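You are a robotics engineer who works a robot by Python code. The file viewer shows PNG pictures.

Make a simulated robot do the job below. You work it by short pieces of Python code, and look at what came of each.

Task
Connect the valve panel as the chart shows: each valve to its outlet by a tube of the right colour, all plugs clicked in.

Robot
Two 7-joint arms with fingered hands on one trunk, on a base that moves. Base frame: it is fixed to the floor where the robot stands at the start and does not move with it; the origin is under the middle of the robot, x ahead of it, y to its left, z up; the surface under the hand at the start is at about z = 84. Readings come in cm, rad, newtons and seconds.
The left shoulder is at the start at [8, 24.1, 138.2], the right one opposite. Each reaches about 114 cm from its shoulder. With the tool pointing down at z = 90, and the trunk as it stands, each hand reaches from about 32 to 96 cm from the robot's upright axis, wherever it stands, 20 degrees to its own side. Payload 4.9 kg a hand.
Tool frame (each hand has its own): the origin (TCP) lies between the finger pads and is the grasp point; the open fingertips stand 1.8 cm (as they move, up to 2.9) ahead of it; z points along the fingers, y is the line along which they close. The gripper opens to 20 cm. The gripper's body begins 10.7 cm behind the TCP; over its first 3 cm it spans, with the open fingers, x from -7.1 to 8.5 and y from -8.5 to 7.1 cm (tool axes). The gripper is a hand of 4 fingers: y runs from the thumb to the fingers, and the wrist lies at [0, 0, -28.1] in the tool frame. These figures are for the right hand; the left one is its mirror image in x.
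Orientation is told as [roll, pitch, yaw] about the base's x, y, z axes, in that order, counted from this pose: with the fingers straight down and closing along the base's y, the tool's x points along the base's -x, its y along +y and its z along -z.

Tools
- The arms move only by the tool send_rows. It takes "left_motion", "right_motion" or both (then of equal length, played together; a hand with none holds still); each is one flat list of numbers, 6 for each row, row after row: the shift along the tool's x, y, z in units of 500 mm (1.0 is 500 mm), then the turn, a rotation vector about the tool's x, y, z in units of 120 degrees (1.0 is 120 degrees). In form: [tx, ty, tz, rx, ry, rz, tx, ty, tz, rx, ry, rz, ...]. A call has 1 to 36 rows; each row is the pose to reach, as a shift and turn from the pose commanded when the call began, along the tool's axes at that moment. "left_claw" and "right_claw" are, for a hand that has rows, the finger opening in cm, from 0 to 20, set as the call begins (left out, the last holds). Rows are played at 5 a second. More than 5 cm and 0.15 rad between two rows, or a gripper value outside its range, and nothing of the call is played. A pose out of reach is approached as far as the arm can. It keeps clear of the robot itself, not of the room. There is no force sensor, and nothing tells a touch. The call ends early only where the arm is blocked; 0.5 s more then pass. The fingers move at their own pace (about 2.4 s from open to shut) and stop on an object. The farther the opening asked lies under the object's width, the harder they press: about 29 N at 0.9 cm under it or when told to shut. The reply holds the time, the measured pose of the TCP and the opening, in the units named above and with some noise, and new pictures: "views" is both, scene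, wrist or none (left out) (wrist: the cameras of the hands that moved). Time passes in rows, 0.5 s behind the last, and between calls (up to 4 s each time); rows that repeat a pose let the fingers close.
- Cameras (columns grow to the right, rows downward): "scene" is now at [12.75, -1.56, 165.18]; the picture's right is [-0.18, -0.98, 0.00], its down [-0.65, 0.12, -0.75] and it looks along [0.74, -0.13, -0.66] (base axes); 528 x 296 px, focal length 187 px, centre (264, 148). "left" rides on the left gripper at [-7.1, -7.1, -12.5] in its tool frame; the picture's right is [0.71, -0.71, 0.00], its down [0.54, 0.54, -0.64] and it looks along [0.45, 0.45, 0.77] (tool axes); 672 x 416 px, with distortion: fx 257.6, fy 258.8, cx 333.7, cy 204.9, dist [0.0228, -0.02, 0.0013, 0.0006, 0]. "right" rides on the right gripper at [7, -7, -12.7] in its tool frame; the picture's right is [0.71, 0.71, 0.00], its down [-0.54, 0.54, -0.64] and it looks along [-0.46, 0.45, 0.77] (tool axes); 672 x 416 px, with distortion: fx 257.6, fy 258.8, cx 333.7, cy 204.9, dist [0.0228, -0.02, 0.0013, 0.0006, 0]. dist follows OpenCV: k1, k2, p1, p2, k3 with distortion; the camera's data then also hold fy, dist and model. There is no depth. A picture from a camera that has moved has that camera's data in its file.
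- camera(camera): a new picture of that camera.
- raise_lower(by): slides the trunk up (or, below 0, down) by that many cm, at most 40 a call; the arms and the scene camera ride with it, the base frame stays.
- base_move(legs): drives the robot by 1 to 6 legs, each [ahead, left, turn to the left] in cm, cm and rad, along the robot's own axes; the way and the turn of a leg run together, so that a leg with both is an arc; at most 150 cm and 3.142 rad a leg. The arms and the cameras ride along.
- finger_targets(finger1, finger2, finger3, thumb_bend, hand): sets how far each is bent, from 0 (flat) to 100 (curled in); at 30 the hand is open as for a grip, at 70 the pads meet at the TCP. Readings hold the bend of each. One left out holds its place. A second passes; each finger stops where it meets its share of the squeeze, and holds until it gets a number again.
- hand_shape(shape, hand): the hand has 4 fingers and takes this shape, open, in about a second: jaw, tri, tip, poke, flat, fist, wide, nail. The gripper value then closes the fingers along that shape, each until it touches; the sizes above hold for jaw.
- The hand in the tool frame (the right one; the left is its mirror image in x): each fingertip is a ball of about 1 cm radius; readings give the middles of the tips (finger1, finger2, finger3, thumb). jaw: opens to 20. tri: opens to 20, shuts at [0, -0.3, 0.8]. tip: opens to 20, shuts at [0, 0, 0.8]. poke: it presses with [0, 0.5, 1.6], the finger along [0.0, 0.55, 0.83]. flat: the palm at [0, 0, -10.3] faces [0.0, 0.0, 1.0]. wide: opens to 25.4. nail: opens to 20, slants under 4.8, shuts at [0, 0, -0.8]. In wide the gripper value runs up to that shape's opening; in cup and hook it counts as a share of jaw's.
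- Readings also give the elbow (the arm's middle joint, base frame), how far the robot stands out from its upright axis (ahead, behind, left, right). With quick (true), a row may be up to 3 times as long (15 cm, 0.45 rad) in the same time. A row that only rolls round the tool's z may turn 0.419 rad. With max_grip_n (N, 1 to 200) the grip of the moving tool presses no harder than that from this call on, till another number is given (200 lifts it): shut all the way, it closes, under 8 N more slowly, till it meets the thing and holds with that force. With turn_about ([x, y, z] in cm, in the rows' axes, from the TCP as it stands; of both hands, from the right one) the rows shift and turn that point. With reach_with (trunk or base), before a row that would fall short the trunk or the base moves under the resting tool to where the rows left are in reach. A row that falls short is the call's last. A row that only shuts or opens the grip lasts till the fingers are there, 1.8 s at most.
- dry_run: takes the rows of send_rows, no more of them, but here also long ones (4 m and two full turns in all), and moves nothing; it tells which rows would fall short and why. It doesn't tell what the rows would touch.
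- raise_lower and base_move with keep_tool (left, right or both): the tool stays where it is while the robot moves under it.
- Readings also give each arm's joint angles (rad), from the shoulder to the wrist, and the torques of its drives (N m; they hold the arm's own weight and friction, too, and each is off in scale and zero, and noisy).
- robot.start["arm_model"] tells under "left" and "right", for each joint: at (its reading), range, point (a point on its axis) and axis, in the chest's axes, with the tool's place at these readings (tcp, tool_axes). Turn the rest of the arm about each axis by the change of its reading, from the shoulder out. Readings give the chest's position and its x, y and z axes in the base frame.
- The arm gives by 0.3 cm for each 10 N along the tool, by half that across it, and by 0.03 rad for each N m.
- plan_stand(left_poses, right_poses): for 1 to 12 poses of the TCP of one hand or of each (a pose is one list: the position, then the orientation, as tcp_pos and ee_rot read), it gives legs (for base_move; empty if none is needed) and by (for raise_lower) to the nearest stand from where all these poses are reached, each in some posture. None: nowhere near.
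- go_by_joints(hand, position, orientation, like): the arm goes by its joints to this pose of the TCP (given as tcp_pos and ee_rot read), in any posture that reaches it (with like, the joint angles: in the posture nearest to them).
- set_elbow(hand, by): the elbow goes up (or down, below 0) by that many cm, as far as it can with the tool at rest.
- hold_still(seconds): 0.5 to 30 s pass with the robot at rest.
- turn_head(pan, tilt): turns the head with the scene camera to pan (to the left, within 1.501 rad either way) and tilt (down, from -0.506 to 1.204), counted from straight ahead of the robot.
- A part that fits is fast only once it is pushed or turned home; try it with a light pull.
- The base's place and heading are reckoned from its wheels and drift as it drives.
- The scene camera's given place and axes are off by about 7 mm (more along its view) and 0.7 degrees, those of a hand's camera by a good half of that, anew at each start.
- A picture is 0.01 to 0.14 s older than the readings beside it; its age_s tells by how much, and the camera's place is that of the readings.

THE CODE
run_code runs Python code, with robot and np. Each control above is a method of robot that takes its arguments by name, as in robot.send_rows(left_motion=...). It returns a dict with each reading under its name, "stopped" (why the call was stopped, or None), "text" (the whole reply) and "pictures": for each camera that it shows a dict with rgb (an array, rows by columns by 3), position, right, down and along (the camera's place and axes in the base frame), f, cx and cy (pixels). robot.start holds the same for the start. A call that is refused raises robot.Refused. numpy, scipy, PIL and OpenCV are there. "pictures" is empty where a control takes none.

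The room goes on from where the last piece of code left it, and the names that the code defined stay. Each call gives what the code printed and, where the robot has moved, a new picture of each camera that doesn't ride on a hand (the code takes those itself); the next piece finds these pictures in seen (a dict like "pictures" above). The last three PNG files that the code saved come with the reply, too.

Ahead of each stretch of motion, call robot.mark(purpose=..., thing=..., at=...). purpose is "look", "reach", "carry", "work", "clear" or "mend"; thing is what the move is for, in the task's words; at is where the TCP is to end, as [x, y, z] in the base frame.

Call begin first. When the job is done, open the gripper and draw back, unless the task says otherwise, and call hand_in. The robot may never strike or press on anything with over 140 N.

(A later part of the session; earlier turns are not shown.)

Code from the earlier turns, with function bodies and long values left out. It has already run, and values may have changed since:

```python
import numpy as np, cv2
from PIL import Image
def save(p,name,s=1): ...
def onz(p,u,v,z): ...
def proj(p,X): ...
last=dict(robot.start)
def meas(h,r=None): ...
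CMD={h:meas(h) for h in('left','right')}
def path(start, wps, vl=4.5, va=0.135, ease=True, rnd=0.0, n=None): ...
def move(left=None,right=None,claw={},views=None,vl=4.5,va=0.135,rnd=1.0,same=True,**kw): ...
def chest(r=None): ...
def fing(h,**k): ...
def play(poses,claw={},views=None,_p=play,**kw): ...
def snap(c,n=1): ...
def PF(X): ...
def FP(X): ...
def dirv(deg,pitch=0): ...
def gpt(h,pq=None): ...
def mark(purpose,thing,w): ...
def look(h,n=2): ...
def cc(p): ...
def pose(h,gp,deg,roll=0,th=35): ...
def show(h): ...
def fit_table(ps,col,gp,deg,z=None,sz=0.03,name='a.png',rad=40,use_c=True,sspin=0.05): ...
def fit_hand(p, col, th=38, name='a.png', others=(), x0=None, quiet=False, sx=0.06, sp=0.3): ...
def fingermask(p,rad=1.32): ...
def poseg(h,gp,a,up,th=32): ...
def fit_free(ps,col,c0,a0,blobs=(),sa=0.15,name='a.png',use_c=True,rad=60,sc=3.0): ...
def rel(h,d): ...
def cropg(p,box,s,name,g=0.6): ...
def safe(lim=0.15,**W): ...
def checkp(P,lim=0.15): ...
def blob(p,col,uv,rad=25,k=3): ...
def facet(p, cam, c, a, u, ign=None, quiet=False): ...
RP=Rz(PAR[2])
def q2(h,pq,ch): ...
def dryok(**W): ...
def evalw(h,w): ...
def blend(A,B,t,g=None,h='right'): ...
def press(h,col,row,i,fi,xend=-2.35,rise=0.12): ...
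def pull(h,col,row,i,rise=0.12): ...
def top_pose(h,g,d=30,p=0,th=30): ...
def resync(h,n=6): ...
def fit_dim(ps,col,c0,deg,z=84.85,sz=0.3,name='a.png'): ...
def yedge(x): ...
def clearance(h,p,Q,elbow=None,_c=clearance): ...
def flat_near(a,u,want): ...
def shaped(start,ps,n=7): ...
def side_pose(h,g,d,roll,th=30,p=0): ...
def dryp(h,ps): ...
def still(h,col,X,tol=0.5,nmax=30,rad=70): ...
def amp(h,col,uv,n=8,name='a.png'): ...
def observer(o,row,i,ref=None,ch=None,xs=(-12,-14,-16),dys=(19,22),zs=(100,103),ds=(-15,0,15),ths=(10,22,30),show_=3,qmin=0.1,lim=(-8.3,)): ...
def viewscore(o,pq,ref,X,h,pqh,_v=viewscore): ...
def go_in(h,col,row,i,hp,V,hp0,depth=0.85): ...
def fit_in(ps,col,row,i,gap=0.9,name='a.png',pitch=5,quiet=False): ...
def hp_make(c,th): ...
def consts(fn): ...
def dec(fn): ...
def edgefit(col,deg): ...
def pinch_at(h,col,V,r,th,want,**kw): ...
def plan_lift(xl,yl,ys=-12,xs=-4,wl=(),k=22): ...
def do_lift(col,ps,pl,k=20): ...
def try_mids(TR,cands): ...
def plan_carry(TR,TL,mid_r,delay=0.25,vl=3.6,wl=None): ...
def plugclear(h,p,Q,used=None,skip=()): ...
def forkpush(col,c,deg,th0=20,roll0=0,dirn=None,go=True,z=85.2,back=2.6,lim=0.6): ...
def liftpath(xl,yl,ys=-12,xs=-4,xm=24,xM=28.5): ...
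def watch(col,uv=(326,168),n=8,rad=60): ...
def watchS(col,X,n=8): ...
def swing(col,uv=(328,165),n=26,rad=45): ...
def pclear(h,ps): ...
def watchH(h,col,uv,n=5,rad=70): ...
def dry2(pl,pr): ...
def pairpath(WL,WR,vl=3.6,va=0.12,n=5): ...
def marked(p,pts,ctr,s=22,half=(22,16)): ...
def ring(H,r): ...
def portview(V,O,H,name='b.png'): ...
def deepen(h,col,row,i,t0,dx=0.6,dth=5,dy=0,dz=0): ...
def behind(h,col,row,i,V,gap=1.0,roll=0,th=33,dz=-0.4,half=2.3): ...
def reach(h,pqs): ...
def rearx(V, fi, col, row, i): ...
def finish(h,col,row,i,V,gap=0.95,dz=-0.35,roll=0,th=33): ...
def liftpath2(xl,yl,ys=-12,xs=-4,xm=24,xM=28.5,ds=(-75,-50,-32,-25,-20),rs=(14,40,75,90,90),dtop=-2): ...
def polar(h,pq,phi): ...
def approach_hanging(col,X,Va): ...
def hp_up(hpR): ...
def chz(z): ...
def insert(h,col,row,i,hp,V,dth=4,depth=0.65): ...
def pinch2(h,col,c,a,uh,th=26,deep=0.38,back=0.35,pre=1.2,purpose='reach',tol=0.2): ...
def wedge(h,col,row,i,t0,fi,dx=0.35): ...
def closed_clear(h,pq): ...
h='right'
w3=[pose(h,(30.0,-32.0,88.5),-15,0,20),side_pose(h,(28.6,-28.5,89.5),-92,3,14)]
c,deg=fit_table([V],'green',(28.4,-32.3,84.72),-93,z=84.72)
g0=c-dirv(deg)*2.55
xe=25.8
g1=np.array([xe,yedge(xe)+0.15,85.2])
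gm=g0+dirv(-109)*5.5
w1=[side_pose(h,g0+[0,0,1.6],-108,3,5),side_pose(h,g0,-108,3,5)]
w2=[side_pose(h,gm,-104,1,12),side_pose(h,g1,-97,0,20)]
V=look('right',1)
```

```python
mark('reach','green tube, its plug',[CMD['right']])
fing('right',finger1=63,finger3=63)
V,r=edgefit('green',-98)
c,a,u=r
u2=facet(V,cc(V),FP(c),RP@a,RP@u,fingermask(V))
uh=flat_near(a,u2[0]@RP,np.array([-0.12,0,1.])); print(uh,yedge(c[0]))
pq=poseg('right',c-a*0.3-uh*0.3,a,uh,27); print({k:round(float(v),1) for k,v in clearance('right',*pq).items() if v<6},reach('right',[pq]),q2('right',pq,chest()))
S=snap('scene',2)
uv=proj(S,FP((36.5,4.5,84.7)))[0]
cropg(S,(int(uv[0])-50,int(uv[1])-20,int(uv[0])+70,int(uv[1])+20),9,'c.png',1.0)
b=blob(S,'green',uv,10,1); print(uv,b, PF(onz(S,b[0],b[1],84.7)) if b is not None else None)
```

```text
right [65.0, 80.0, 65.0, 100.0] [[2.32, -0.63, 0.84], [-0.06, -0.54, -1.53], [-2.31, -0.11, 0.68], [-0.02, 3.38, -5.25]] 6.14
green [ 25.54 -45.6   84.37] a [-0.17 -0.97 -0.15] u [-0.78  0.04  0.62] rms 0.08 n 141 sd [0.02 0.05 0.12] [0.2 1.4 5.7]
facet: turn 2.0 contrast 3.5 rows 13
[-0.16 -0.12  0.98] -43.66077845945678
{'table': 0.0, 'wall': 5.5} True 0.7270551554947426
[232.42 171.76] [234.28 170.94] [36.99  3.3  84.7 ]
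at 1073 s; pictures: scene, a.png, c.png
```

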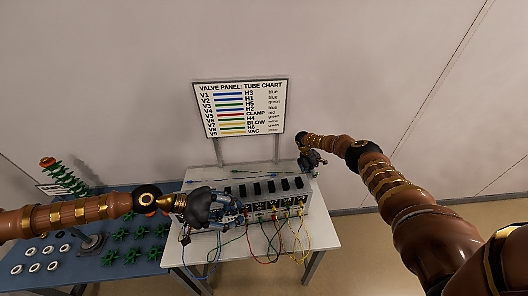

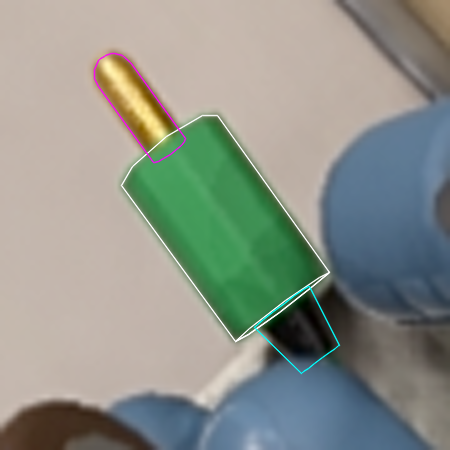

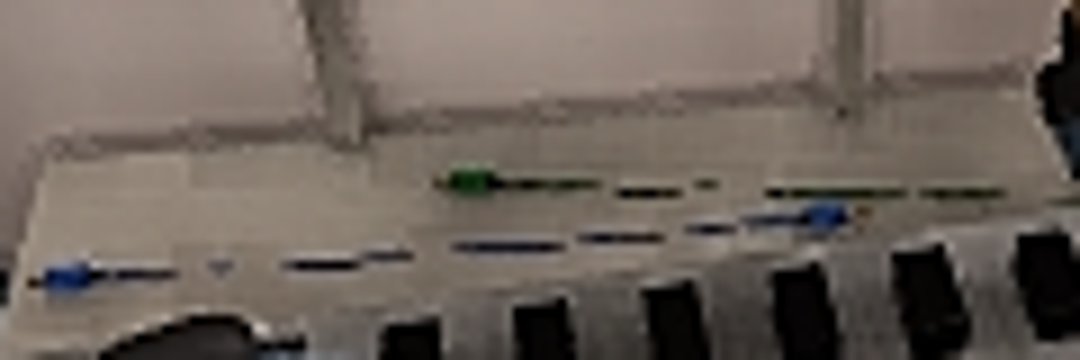

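```python
hpR=pinch2('right','green',c,a,(-0.11,-0.13,0.98),th=27,deep=0.33,back=0.3,pre=1.3)
def liftpath3(xl,yl,ys=-12,xs=-4,xm=24,xM=28.5,ds=(-75,-50,-32,-25,-20),rs=(14,40,75,90,90),dtop=-2,rtop=97,dend=30,ztop=161):
    g=gpt('right',CMD['right'])
    x1=min(max(g[0]+1,xm),xM); x2=min(max(xl+2,xm),xM)
    G=[g+np.array([0.4*(x1-g[0]),0.5,7]),(x1,g[1]+6,106),(min(max(0.5*(g[0]+xl)+2,xm),xM),min(yl-33,-22),122),(x2,yl-17,131),(x2,yl-11,137)]
    w=[side_pose('right',G[k],ds[k],rs[k],(24,30,30,30,30)[k]) for k in range(5)]
    p1=path(CMD['right'],w,2.6,0.1,rnd=1.5,ease=False)
    w2=[side_pose('right',(min(max(xl,xm-2),26),0.5*(yl-11+ys),161.5),dtop,rtop),side_pose('right',(10,ys,162.5),0.5*(dtop+dend),rtop),side_pose('right',(xs,ys,ztop),dend,rtop)]
    p2=path(w[-1],w2,3.6,0.12,rnd=1.0,ease=False)
    return shaped(CMD['right'],p1+p2)
show('right')
for ds,rs,rt in (((-85,-62,-40,-30,-22),(14,42,78,92,95),96),((-80,-48,-28,-22,-18),(13,36,72,90,95),96),((-75,-35,-15,-10,-10),(10,25,60,85,92),96),((-80,-48,-28,-22,-18),(13,36,72,88,90),90)):
    ps=liftpath3(37,3.3,ys=-3,xs=-3.8,ds=ds,rs=rs,rtop=rt)
    ok=checkp({'right':ps},0.8) and dryp('right',ps) and reach('right',ps[:36]); print(ds,len(ps),ok)
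    if ok: break
print([round(np.linalg.norm(gpt('right',pq)-np.array([37,3.3,84.7])),1).item() for pq in ps[:32]])
```

```text
right 2 rows {'table': 0.2, 'wall': 5.2} unreach [] end [ 30 120]
hands gap 42.5 max grip dist 65.5
right off by [ 0.14 -0.34 -0.17] [-0.   -0.01 -0.  ]
right c [ 0.07 -0.29  0.68] tip [ 0.07 -2.71  1.88] theta 26.4 yaw -0.1 spin 1 pinch behind/above 0.16 -0.23 rms 0.18 n 134 sd [0.05 0.05 0.12] [0.6 1.4]
offset x,along,up 0.07 -0.09 -0.1 theta 26.4
right [65.0, 81.0, 68.0, 100.0] [[2.23, -0.1, 0.88], [-0.06, -0.54, -1.53], [-1.49, -0.01, 0.86], [-0.02, 3.38, -5.25]] 5.86
spacing 3.21
right c [ 0.52 -0.38  0.69] tip [ 0.59 -2.76  1.97] theta 28.3 yaw -1.4 spin 0 pinch behind/above 0.1 -0.35 rms 0.21 n 113 sd [0.05 0.04 0.1 ] [0.7 1.3]
right grip [ 25.65 -45.36  84.  ] q [ 0.53  1.29 -2.08  0.78 -1.77  1.11  2.24] elbow [-10.77 -42.38 133.02] tips [[2.12, -0.18, 0.94], [0.15, -0.49, -1.65], [-1.09, -0.07, 0.96], [-0.02, 3.28, -5.4]]
right 49 rows {'panel': 5.1, 'table': 0.2, 'wall': 5.4} unreach []
hands gap 28.2 max grip dist 65.2
(-85, -62, -40, -30, -22) 49 True
[49.8, 49.8, 49.7, 49.6, 49.4, 49.1, 48.9, 48.7, 48.5, 48.4, 48.3, 48.2, 48.2, 48.3, 48.5, 48.7, 48.9, 49.1, 49.2, 49.4, 49.4, 49.4, 49.4, 49.5, 49.7, 50.2, 50.9, 52.0, 53.7, 55.7, 58.2, 60.9]
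at 1077 s; pictures: scene, a.png, b.png
```

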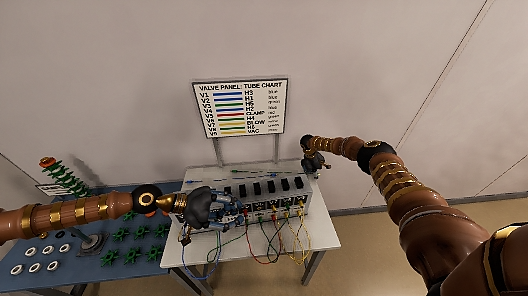

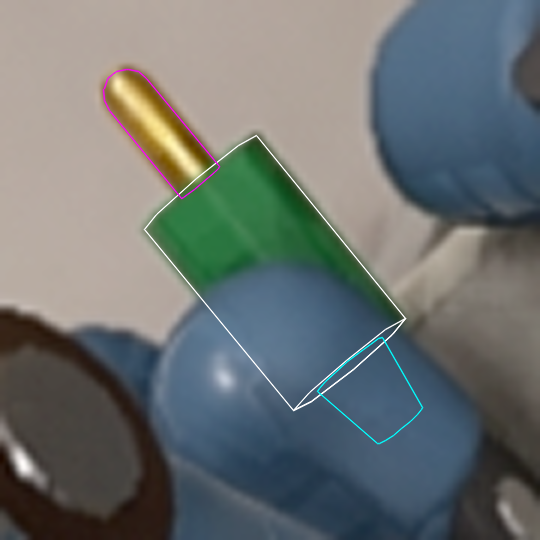

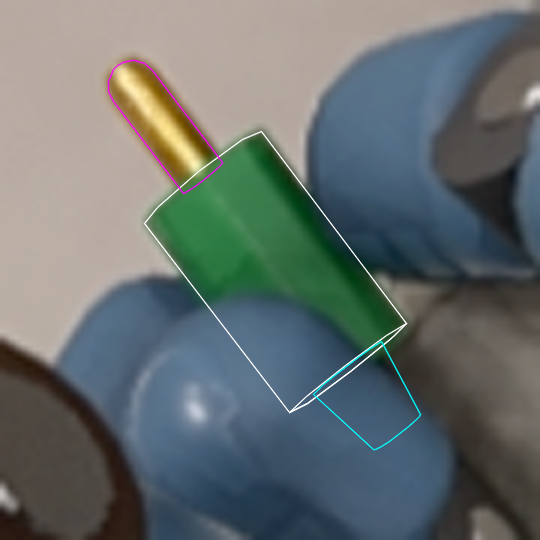

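```python
w=[rel('right',(0,-0.25,1.2))]
mark('carry','green tube',ps)
move(right=w,vl=0.5)
show('right')
hpR=fit_hand(look('right',2),'green',28,name='b.png',sp=0.05); print(last['right_bend'])
```

```text
right grip [ 25.59 -45.49  85.24] q [ 0.55  1.31 -2.09  0.83 -1.77  1.12  2.25] elbow [-10.79 -43.14 133.89] tips [[2.13, 0.09, 1.05], [-0.07, -0.5, -1.47], [-0.88, -0.12, 0.82], [-0.02, 3.26, -5.28]]
right c [ 0.77 -0.37  0.48] tip [ 1.   -2.75  1.73] theta 27.6 yaw -4.8 spin 12 pinch behind/above 0.11 -0.59 rms 0.28 n 116 sd [0.05 0.04 0.12] [0.7 1.3]
[64.0, 80.0, 70.0, 100.0]
at 1079 s; pictures: scene, b.png
```

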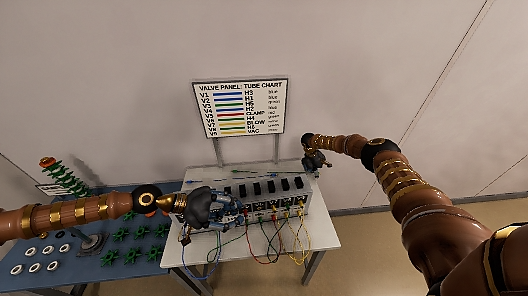

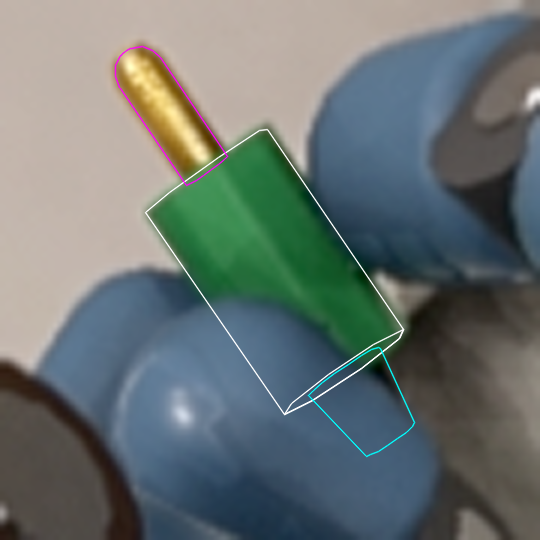

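```python
import inspect
V=look('right',2)
hpR=fit_hand(V,'green',27,sp=0.05,sx=0.3)
print(last['right_fingertips'],last['right_bend'])
Image.fromarray(V['rgb']).resize((1344,832)).save('b.png')
S=robot.camera(camera='scene')['pictures']['scene']
Image.fromarray(S['rgb']).resize((1584,888),Image.LANCZOS).save('c.png')
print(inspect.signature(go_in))
show('right')
```

```text
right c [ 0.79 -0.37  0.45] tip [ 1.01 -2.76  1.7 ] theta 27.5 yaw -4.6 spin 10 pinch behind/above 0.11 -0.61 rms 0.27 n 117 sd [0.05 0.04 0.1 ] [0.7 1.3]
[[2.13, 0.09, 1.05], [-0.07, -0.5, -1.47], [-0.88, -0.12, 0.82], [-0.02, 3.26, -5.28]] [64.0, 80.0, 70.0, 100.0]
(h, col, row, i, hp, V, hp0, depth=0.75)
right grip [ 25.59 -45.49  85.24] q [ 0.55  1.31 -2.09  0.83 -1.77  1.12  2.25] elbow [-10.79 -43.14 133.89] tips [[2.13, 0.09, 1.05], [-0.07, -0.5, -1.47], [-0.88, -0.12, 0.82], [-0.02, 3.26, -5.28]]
at 1079 s; pictures: a.png, b.png, c.png
```

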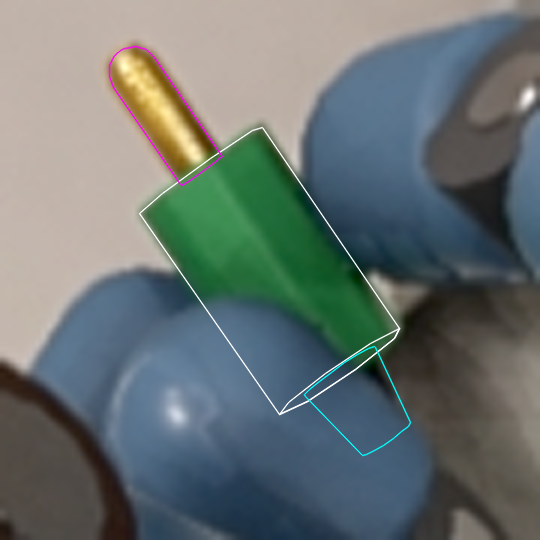

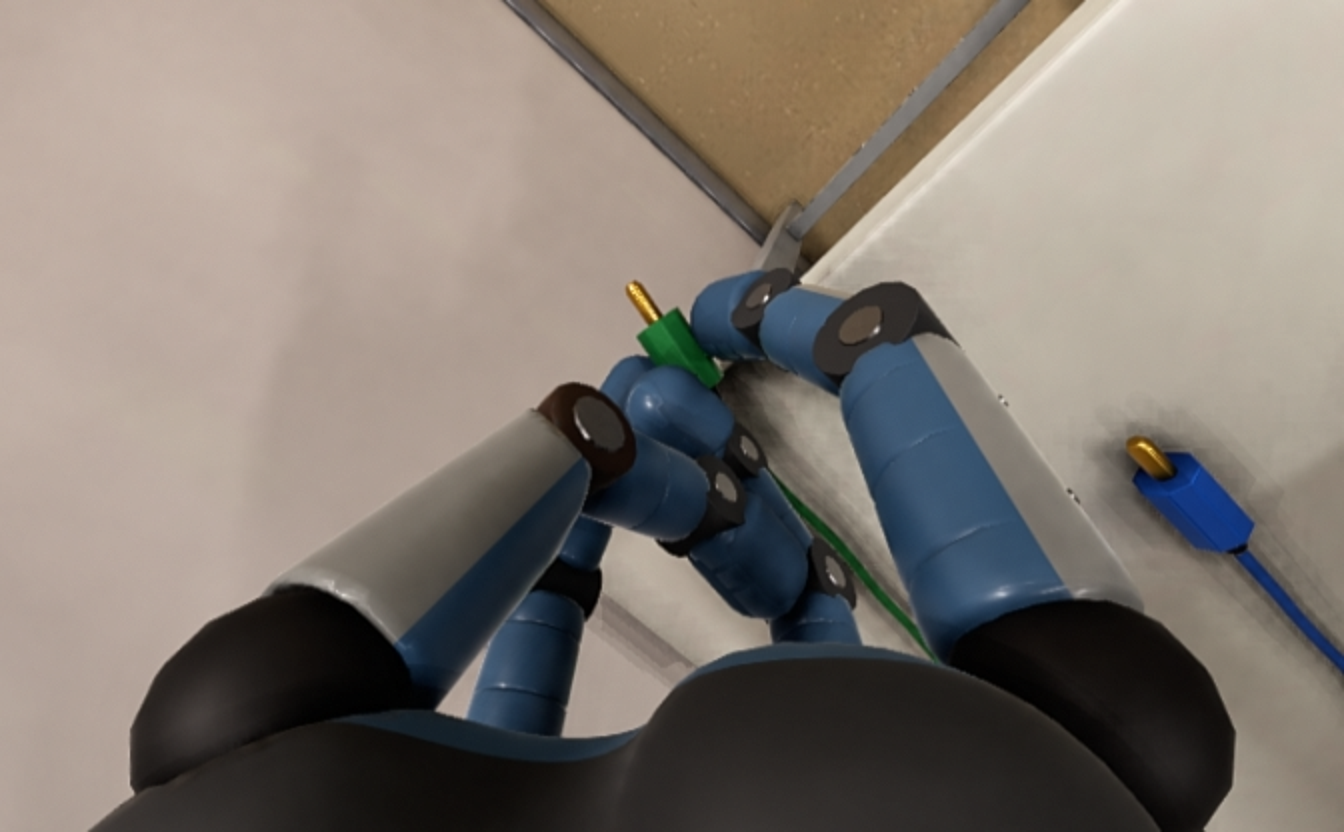

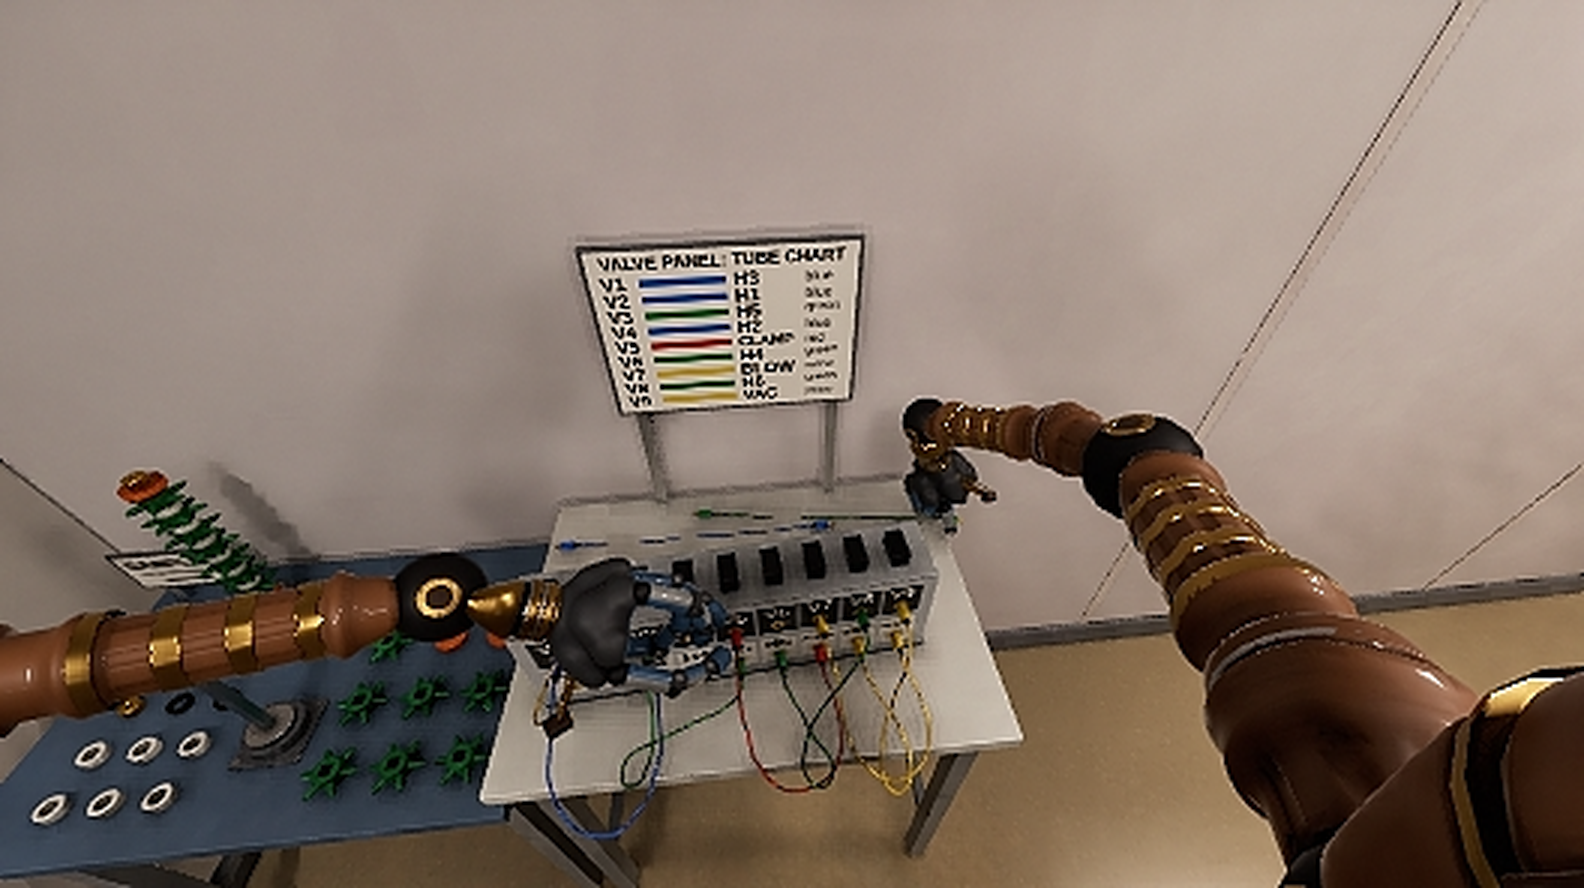

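```python
mark('mend','green tube, its plug',[CMD['right']])
fing('right',finger1=70,finger3=69)
V=look('right',1)
hpR=fit_hand(V,'green',27,sp=0.05,sx=0.3)
```

```text
right [65.0, 81.0, 68.0, 100.0] [[1.86, -0.23, 1.05], [-0.01, -0.61, -1.56], [-1.3, -0.08, 0.89], [-0.08, 3.25, -5.45]] 6.07
right c [ 0.37 -0.37  0.79] tip [ 0.14 -2.88  1.77] theta 21.1 yaw 5.0 spin 0 pinch behind/above 0.13 -0.24 rms 0.24 n 111 sd [0.06 0.05 0.13] [0.9 1.7]
at 1080 s; pictures: scene, a.png
```

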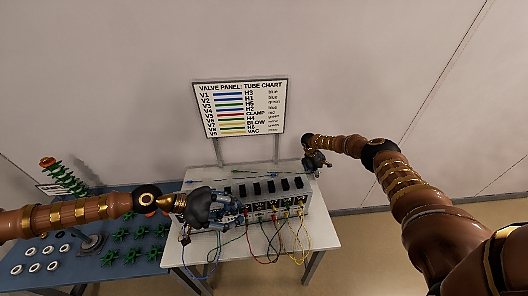

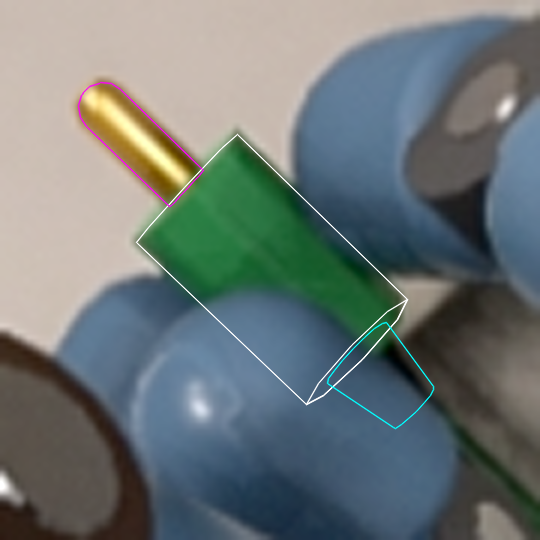

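```python
fing('right',finger1=70,finger3=70)
V=look('right',1)
hpR=fit_hand(V,'green',22,sp=0.05,sx=0.3)
ps=liftpath3(37,3.3,ys=-3,xs=-3.8,ds=(-85,-62,-40,-30,-22),rs=(14,42,78,92,95),rtop=99)
print(len(ps),checkp({'right':ps},0.8),dryp('right',ps),reach('right',ps[:36]))
for k in range(0,len(ps),3): print(k,gpt('right',ps[k]).round(1))
```

```text
right [64.0, 81.0, 69.0, 100.0] [[1.97, 0.14, 1.32], [0.05, -0.53, -1.69], [-1.01, 0.09, 0.86], [-0.01, 3.23, -5.39]] 6.14
right c [ 0.5  -0.12  1.11] tip [ 0.4  -2.65  2.03] theta 20.1 yaw 2.2 spin 1 pinch behind/above 0.22 -0.06 rms 0.17 n 112 sd [0.06 0.04 0.12] [1.  2.1]
right 49 rows {'panel': 5.5, 'table': 0.9, 'wall': 5.4} unreach []
hands gap 28.2 max grip dist 64.9
49 True True True
0 [ 25.5 -45.4  85.6]
3 [ 25.6 -45.1  88.4]
6 [ 25.9 -43.8  94.1]
9 [ 26.3 -41.5 100.8]
12 [ 26.8 -38.3 107.4]
15 [ 27.5 -34.6 113.9]
18 [ 28.2 -30.  119.9]
21 [ 28.5 -24.3 124.8]
24 [ 28.5 -17.8 128.9]
27 [ 28.5 -11.8 133.8]
30 [ 28.  -8. 141.]
33 [ 27.1  -6.4 150.4]
36 [ 23.7  -5.3 158.2]
39 [ 16.5  -4.1 161.7]
42 [  6.5  -3.2 161.8]
45 [ -0.9  -3.  161.3]
48 [ -3.8  -3.  161. ]
at 1081 s; pictures: scene, a.png
```

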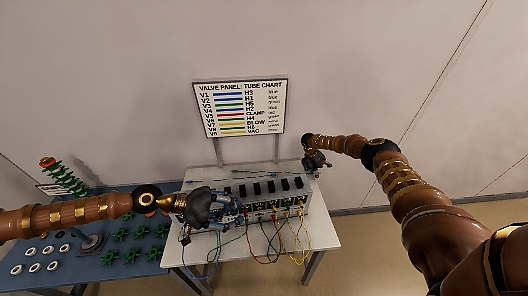

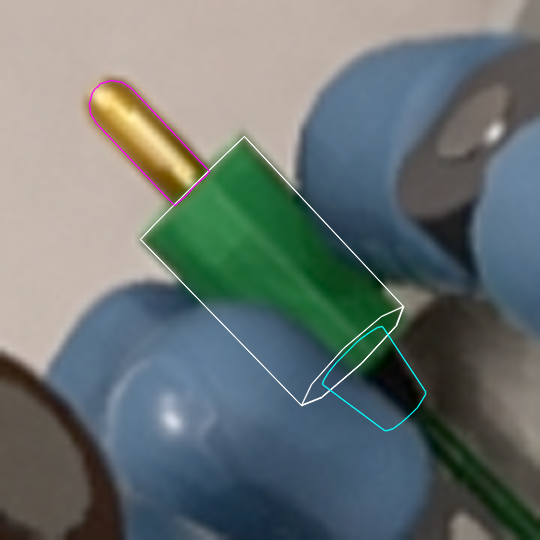

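```python
p,Q=meas('right'); cP=PF(p+Q@hpR['c']); aP=(Q@hpR['a'])@RP; print(cP,aP, 'tool x',(Q[:,0]@RP).round(2))
w=[rel('right',(0,0.0,84.55-cP[2]))]
mark('mend','green tube, its plug',w)
safe(right=w)
move(right=w,vl=0.6,max_grip_n=15)
fing('right',finger1=62,finger3=64.5)
V=look('right',3)
r=fit_free([V],'green',np.array([cP[0],cP[1],84.45]),aP,sa=0.3,sc=0.6)
print(r)
Image.fromarray(V['rgb']).resize((1344,832)).save('b.png')
```

```text
[ 25.06 -45.61  84.92] [-0.15 -0.99 -0.03] tool x [-0.98  0.19 -0.09]
right 1 rows {'table': 0.6, 'wall': 5.3} unreach [] end [ 30 120]
hands gap 42.7 max grip dist 65.3
right [60.0, 81.0, 64.0, 100.0] [[3.23, 0.01, 1.24], [-0.03, -0.48, -1.59], [-2.28, -0.02, 0.97], [-0.04, 3.29, -5.33]] 6.56
green [ 25.21 -45.65  84.04] a [-0.31 -0.95  0.04] u [-0.68  0.25  0.69] rms 0.15 n 137 sd [0.04 0.05 0.13] [ 0.3  2.7 10.1]
(array([ 25.21, -45.65,  84.04]), array([-0.31, -0.95,  0.04]), array([-0.68,  0.25,  0.69]))
at 1084 s; pictures: scene, a.png, b.png
```

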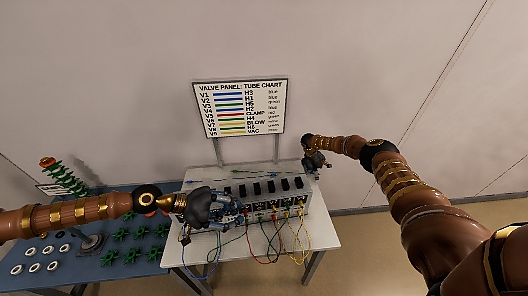

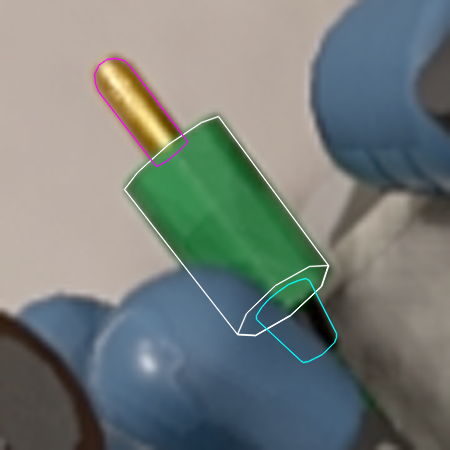

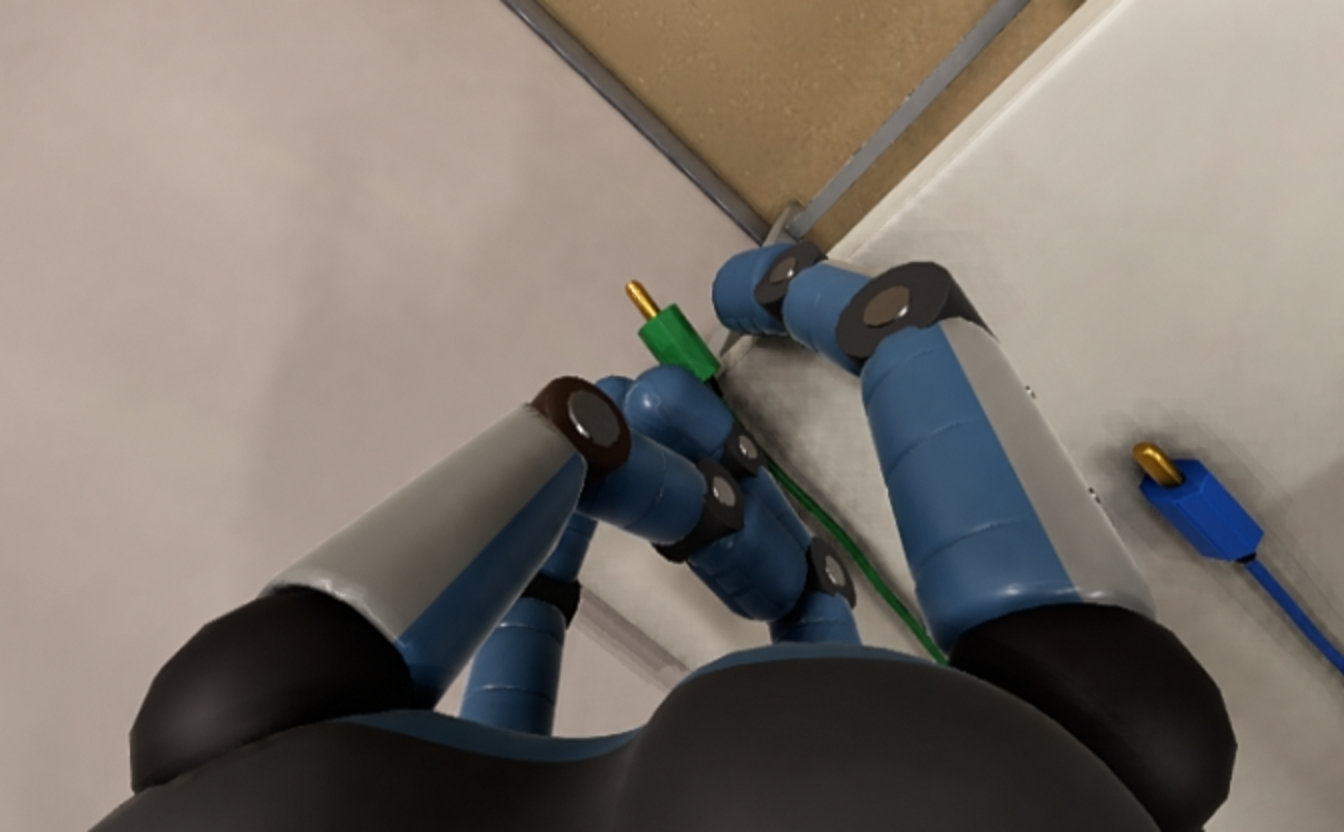

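```python
c,a,u=r
u2=facet(V,cc(V),FP(c),RP@a,RP@u,fingermask(V))
UP=np.array([0,0,1.])
print(flat_near(a,u,UP),flat_near(a,u2[0]@RP,UP))
hp=fit_hand(V,'green',27,sx=0.5,sp=0.05,name='b.png')
p,Q=meas('right'); print(PF(p+Q@hp['c']),(Q@hp['a'])@RP,flat_near((Q@hp['a'])@RP,(Q@hp['u'])@RP,UP))
def tipedge(pq,xs=(2.3,1.5)):
    p,Q=pq; out=[]
    for x in xs:
        for s in (1,-1):
            T=PF(p+Q@np.array([s*x,0,0.9])); out.append((round(yedge(T[0])-T[1],2),round(T[2],2)))
    return out
print(tipedge(CMD['right']))
# table edge from this picture
cam=cc(V)
for uv in [(418,128),(470,80),(545,10),(300,296),(330,322)]:
    print(uv, PF(onz(cam,uv,84.1)) if True else None)
```

```text
facet: turn -1.6 contrast 2.8 rows 8
[-0.    0.05  1.  ] [0.02 0.04 1.  ]
right c [ 0.53 -0.12  1.38] tip [ 0.6  -2.49  2.67] theta 28.4 yaw -1.5 spin 6 pinch behind/above 0.23 0.18 rms 0.12 n 139 sd [0.05 0.04 0.12] [0.6 1.3]
[ 25.08 -45.74  84.3 ] [-0.2  -0.96 -0.18] [-0.23 -0.14  0.96]
[(np.float64(1.56), np.float64(84.67)), (np.float64(2.13), np.float64(85.07)), (np.float64(1.66), np.float64(84.74)), (np.float64(2.03), np.float64(85.0))]
Traceback (most recent call last):
  File "code348", line 17, in <module>
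    print(uv, PF(onz(cam,uv,84.1)) if True else None)
                 ~~~^^^^^^^^^^^^^
TypeError: onz() missing 1 required positional argument: 'z'
at 1084 s; pictures: b.png
```

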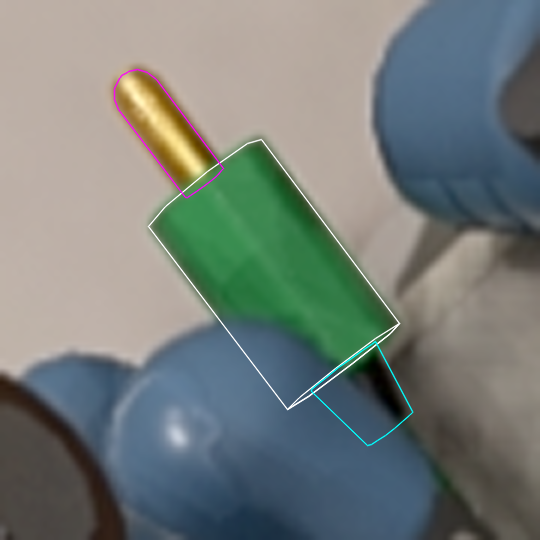

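```python
for uv in [(418,127),(470,78),(545,8),(364,174),(372,168),(300,298),(330,324)]:
    X=PF(onz(cam,uv[0],uv[1],84.1)); print(uv,X,round(yedge(X[0]),2))
cropg(V,(300,90,470,220),7,'b.png',g=0.8)
```

```text
(418, 127) [ 19.85 -43.92  84.1 ] -43.3
(470, 78) [ 16.68 -43.65  84.1 ] -43.09
(545, 8) [ 13.18 -43.35  84.1 ] -42.87
(364, 174) [ 24.06 -44.46  84.1 ] -43.57
(372, 168) [ 23.4  -44.33  84.1 ] -43.52
(300, 298) [ 38.33 -41.24  84.1 ] -44.48
(330, 324) [ 38.91 -37.21  84.1 ] -44.52
at 1084 s; pictures: b.png
```

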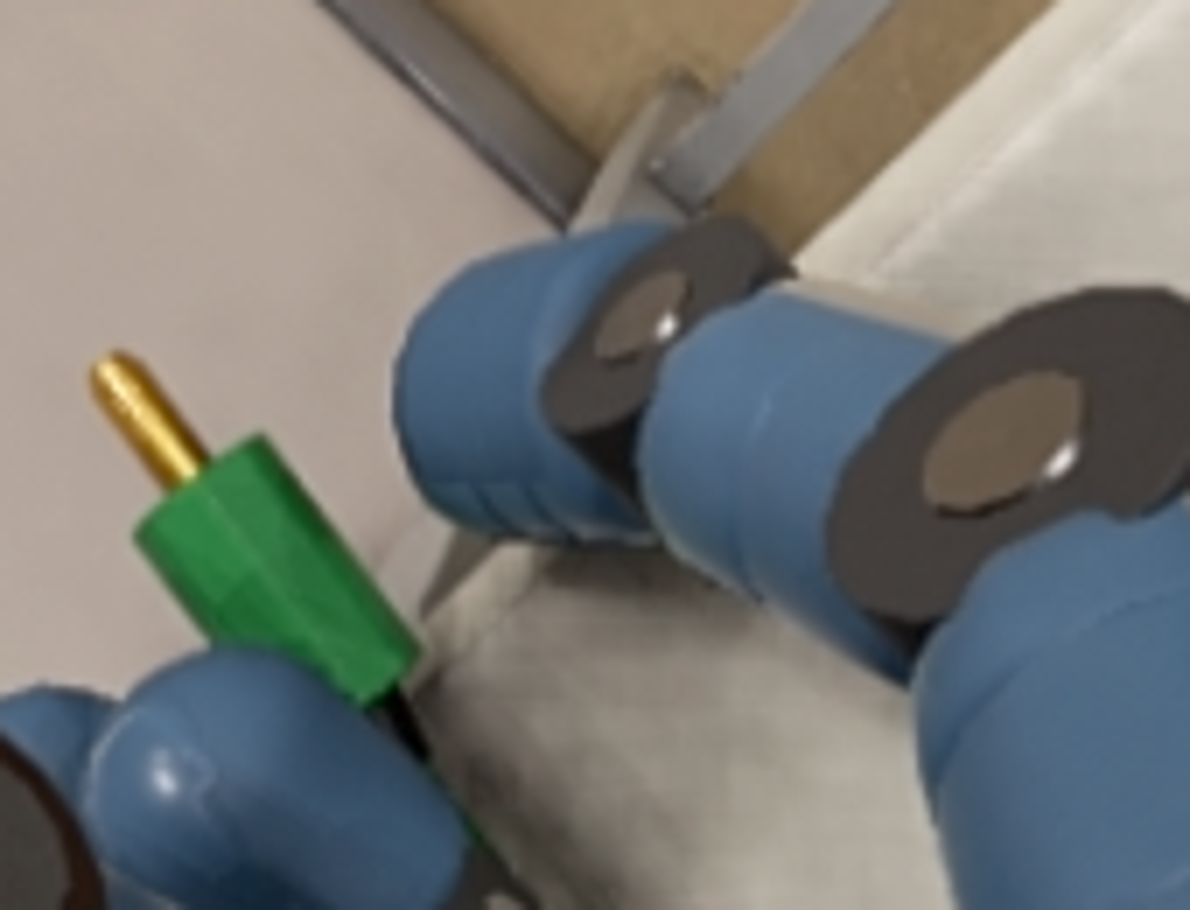

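```python
c=PF(p+Q@hp['c']); a=dirv(-98,-10); print(a)
uh=np.array([0.05,-0.17,1.0])
g=c-a*0.08-uh/np.linalg.norm(uh)*0.27
print(tipedge(poseg('right',g,a,uh,27),xs=(2.7,1.5)))
fing('right',finger1=63.5,finger3=63.5)
hpR=pinch2('right','green',c,a,uh,th=27,deep=0.3,back=0.08,pre=0.1,purpose='mend')
print(last['right_fingertips'],last['right_bend'])
```

```text
[-0.14 -0.98 -0.17]
[(np.float64(1.84), np.float64(84.14)), (np.float64(2.18), np.float64(83.76)), (np.float64(1.92), np.float64(84.06)), (np.float64(2.11), np.float64(83.85))]
right [63.0, 80.0, 63.0, 100.0] [[2.81, -0.04, 0.79], [-0.04, -0.53, -1.46], [-2.65, -0.01, 0.86], [0.04, 3.32, -5.29]] 5.99
right 2 rows {'table': 0.7, 'wall': 4.9} unreach [] end [ 30 120]
hands gap 44.3 max grip dist 65.6
right off by [ 0.25 -0.16 -0.14] [-0.   -0.01  0.  ]
right c [-0.04 -0.29  0.77] tip [ 0.16 -2.69  1.98] theta 26.8 yaw -4.1 spin 3 pinch behind/above 0.22 -0.17 rms 0.2 n 131 sd [0.08 0.06 0.16] [0.7 1.5]
offset x,along,up -0.04 0.16 -0.14 theta 26.8
right [67.0, 80.0, 67.0, 100.0] [[1.57, 0.0, 0.98], [-0.02, -0.46, -1.46], [-1.58, -0.04, 1.03], [0.04, 3.32, -5.29]] 5.76
spacing 3.15
right c [ 0.03 -0.29  1.01] tip [ 0.27 -2.57  2.43] theta 31.7 yaw -5.0 spin 5 pinch behind/above 0.23 -0.14 rms 0.19 n 106 sd [0.06 0.05 0.12] [0.8 1.5]
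[[1.57, 0.0, 0.98], [-0.02, -0.46, -1.46], [-1.58, -0.04, 1.03], [0.04, 3.32, -5.29]] [67.0, 80.0, 67.0, 100.0]
at 1088 s; pictures: scene, a.png, b.png
```

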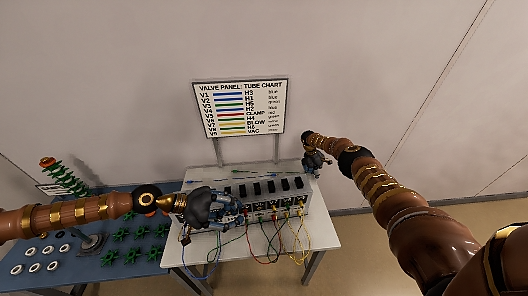

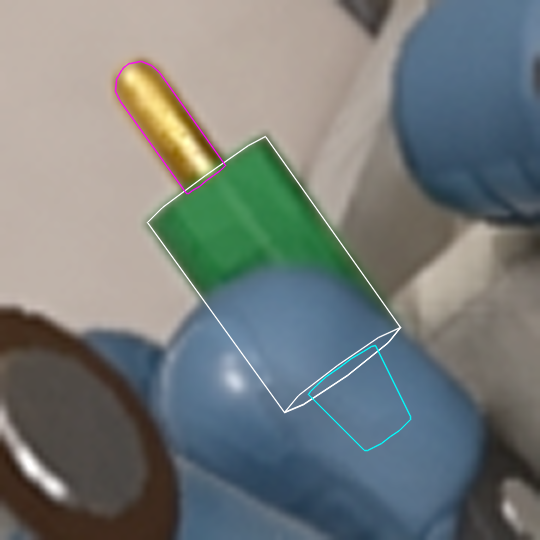

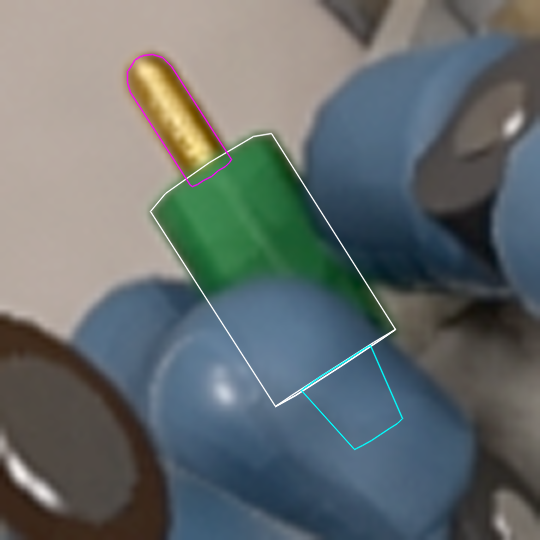

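```python
show('right')
ps=liftpath3(37,3.3,ys=-3,xs=-3.8,ds=(-85,-62,-40,-30,-22),rs=(14,42,78,92,95),rtop=95)
ok=checkp({'right':ps},0.8) and dryp('right',ps) and reach('right',ps[:36])
print(len(ps),ok,CMD['right'][0]-meas('right')[0])
if ok:
    fing('left',finger1=62.5,finger3=62.5)
    mark('carry','green tube',ps)
    play({'right':ps[:19]},max_grip_n=15)
    print(last['right_fingertips'])
    T=np.array(last['right_fingertips']); assert 2.9<np.linalg.norm(T[0]-T[2])<3.3
    play({'right':ps[19:]},max_grip_n=15)
    show('right')
    Va=watchH('left','green',(322,165))
    Image.fromarray(Va['rgb']).resize((1344,832)).save('b.png')
```

```text
right grip [ 25.3  -45.46  83.95] q [ 0.41  1.23 -2.    0.48 -1.63  1.21  1.91] elbow [ -9.35 -36.86 130.82] tips [[1.57, 0.0, 0.98], [-0.02, -0.46, -1.46], [-1.58, -0.04, 1.03], [0.04, 3.32, -5.29]]
right 50 rows {'panel': 5.0, 'table': 0.8, 'wall': 5.1} unreach []
hands gap 28.2 max grip dist 65.3
50 True [-0.28  0.16  0.13]
left [62.0, 81.0, 62.0, 100.0] [[-3.0, 0.02, 0.75], [0.01, -0.59, -1.6], [3.03, 0.02, 0.73], [0.01, 3.25, -5.35]] 6.08
[[1.28, 0.06, 0.95], [-0.02, -0.46, -1.58], [-1.3, 0.1, 0.87], [0.04, 3.32, -5.29]]
Traceback (most recent call last):
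  File "code351", line 10, in <module>
    T=np.array(last['right_fingertips']); assert 2.9<np.linalg.norm(T[0]-T[2])<3.3
                                                 ^^^^^^^^^^^^^^^^^^^^^^^^^^^^^^^^^
AssertionError
at 1095 s; pictures: scene
```

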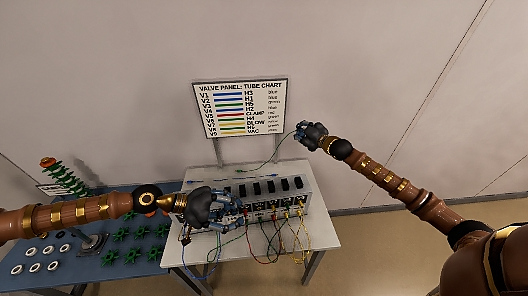

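```python
V=look('right',1)
print(last['right_fingertips'],last['right_bend'])
cropg(V,(270,110,430,240),7,'b.png',g=0.8)
Image.fromarray(V['rgb']).resize((1344,832)).save('c.png')
```

```text
[[1.28, 0.06, 0.95], [-0.02, -0.46, -1.58], [-1.3, 0.1, 0.87], [0.04, 3.32, -5.29]] [68.0, 81.0, 68.0, 100.0]
at 1095 s; pictures: b.png, c.png
```

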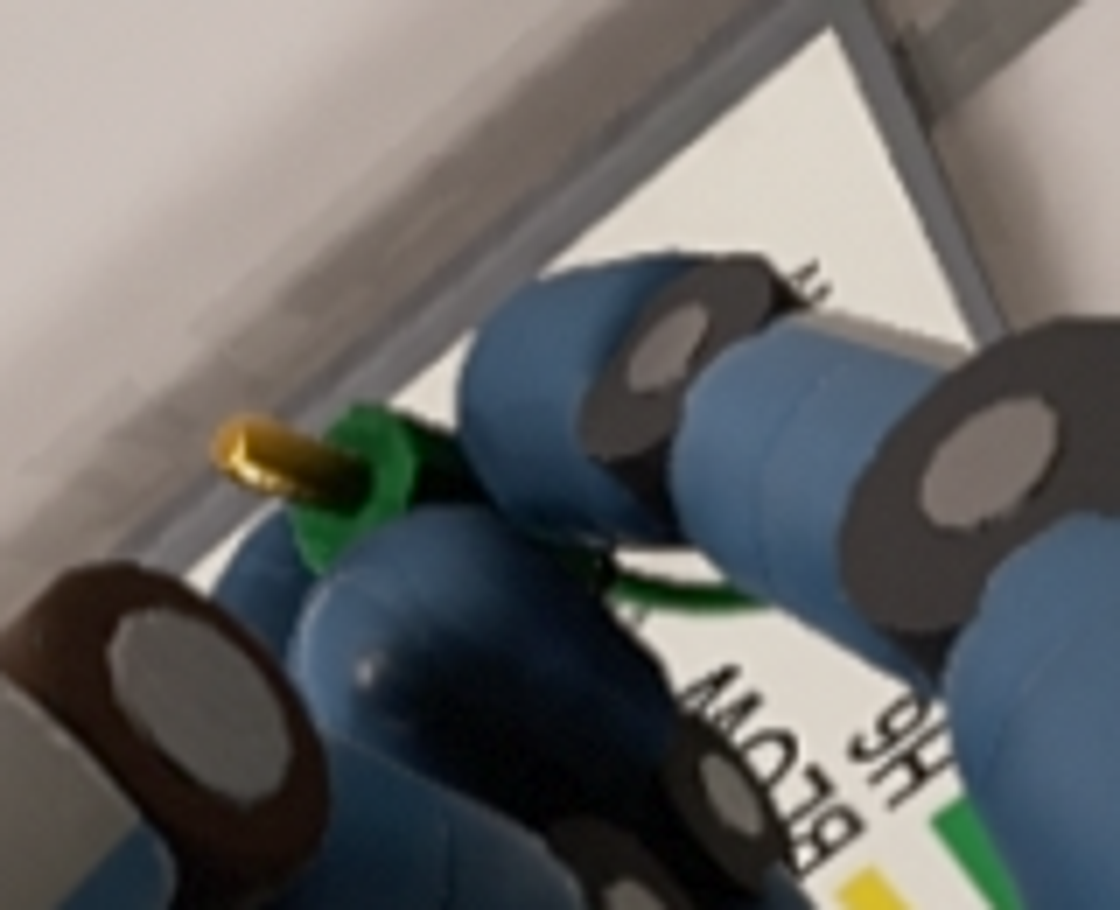

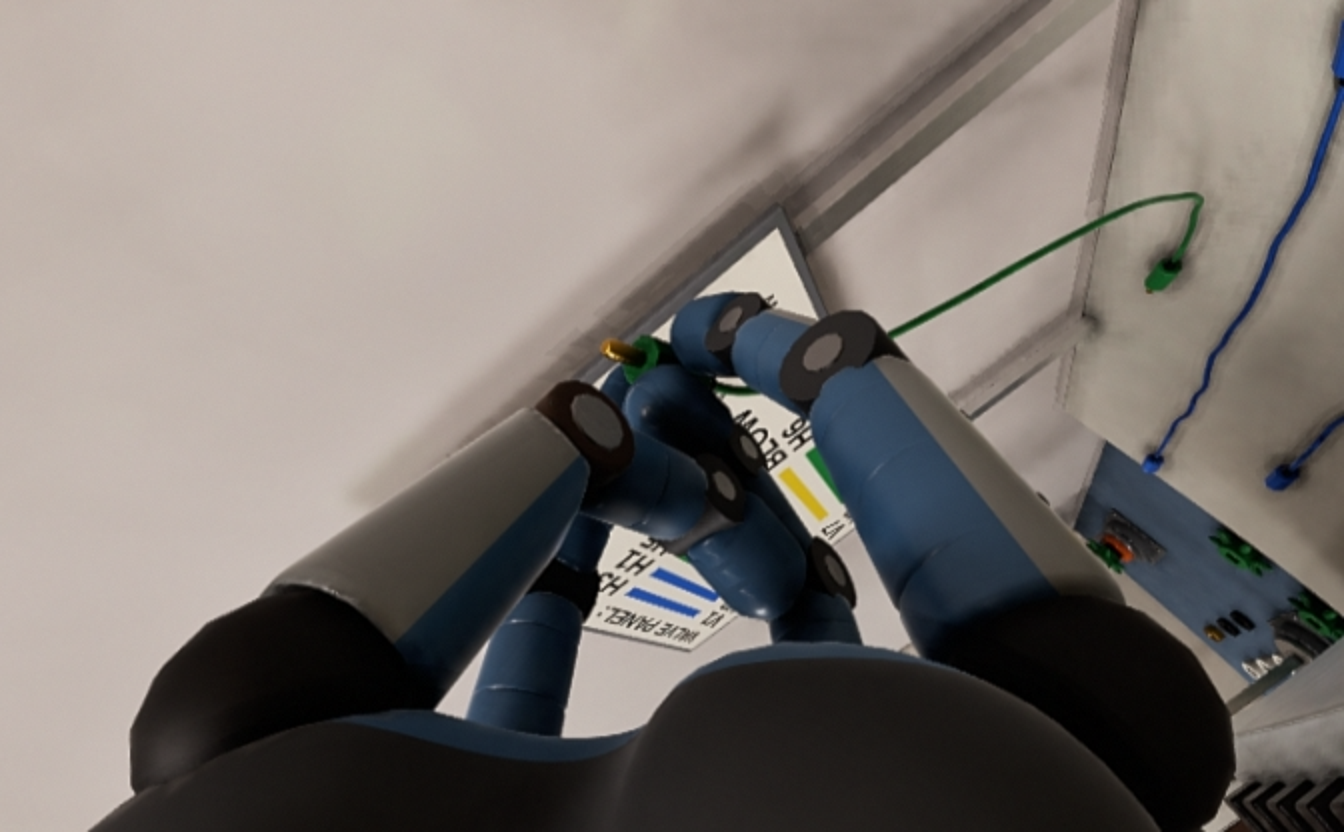

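```python
for th0,c0 in [(-15,[0,-0.3,0.3]),(-30,[0,-0.5,0.5]),(-20,[0,-0.5,1.2])]:
    hp=fit_hand(V,'green',th0,sp=0.5,sx=0.15,x0=c0+[0,0,0],name='abc'[[-15,-30,-20].index(th0)]+'.png')
show('right')
```

```text
right c [ 0.01 -0.12  0.75] tip [-0.12 -2.58 -0.34] theta -23.8 yaw 2.7 spin 17 pinch behind/above 0.25 -0.08 rms 0.32 n 71 sd [0.12 0.1  0.25] [1.1 1. ]
right c [ 0.04 -0.16  0.71] tip [-0.07 -2.61 -0.43] theta -24.8 yaw 2.3 spin -3 pinch behind/above 0.3 -0.08 rms 0.27 n 68 sd [0.1  0.08 0.2 ] [1. 1.]
right c [ 0.   -0.11  0.75] tip [-0.12 -2.58 -0.34] theta -23.8 yaw 2.6 spin 16 pinch behind/above 0.24 -0.07 rms 0.31 n 71 sd [0.12 0.1  0.24] [1.1 1. ]
right grip [ 27.84 -31.76 118.21] q [ 1.29  1.   -1.62  1.94 -2.8   0.61  2.11] elbow [-34.78 -59.05 122.98] tips [[1.28, 0.06, 0.95], [-0.02, -0.46, -1.58], [-1.3, 0.1, 0.87], [0.04, 3.32, -5.29]]
at 1095 s; pictures: a.png, b.png, c.png
```

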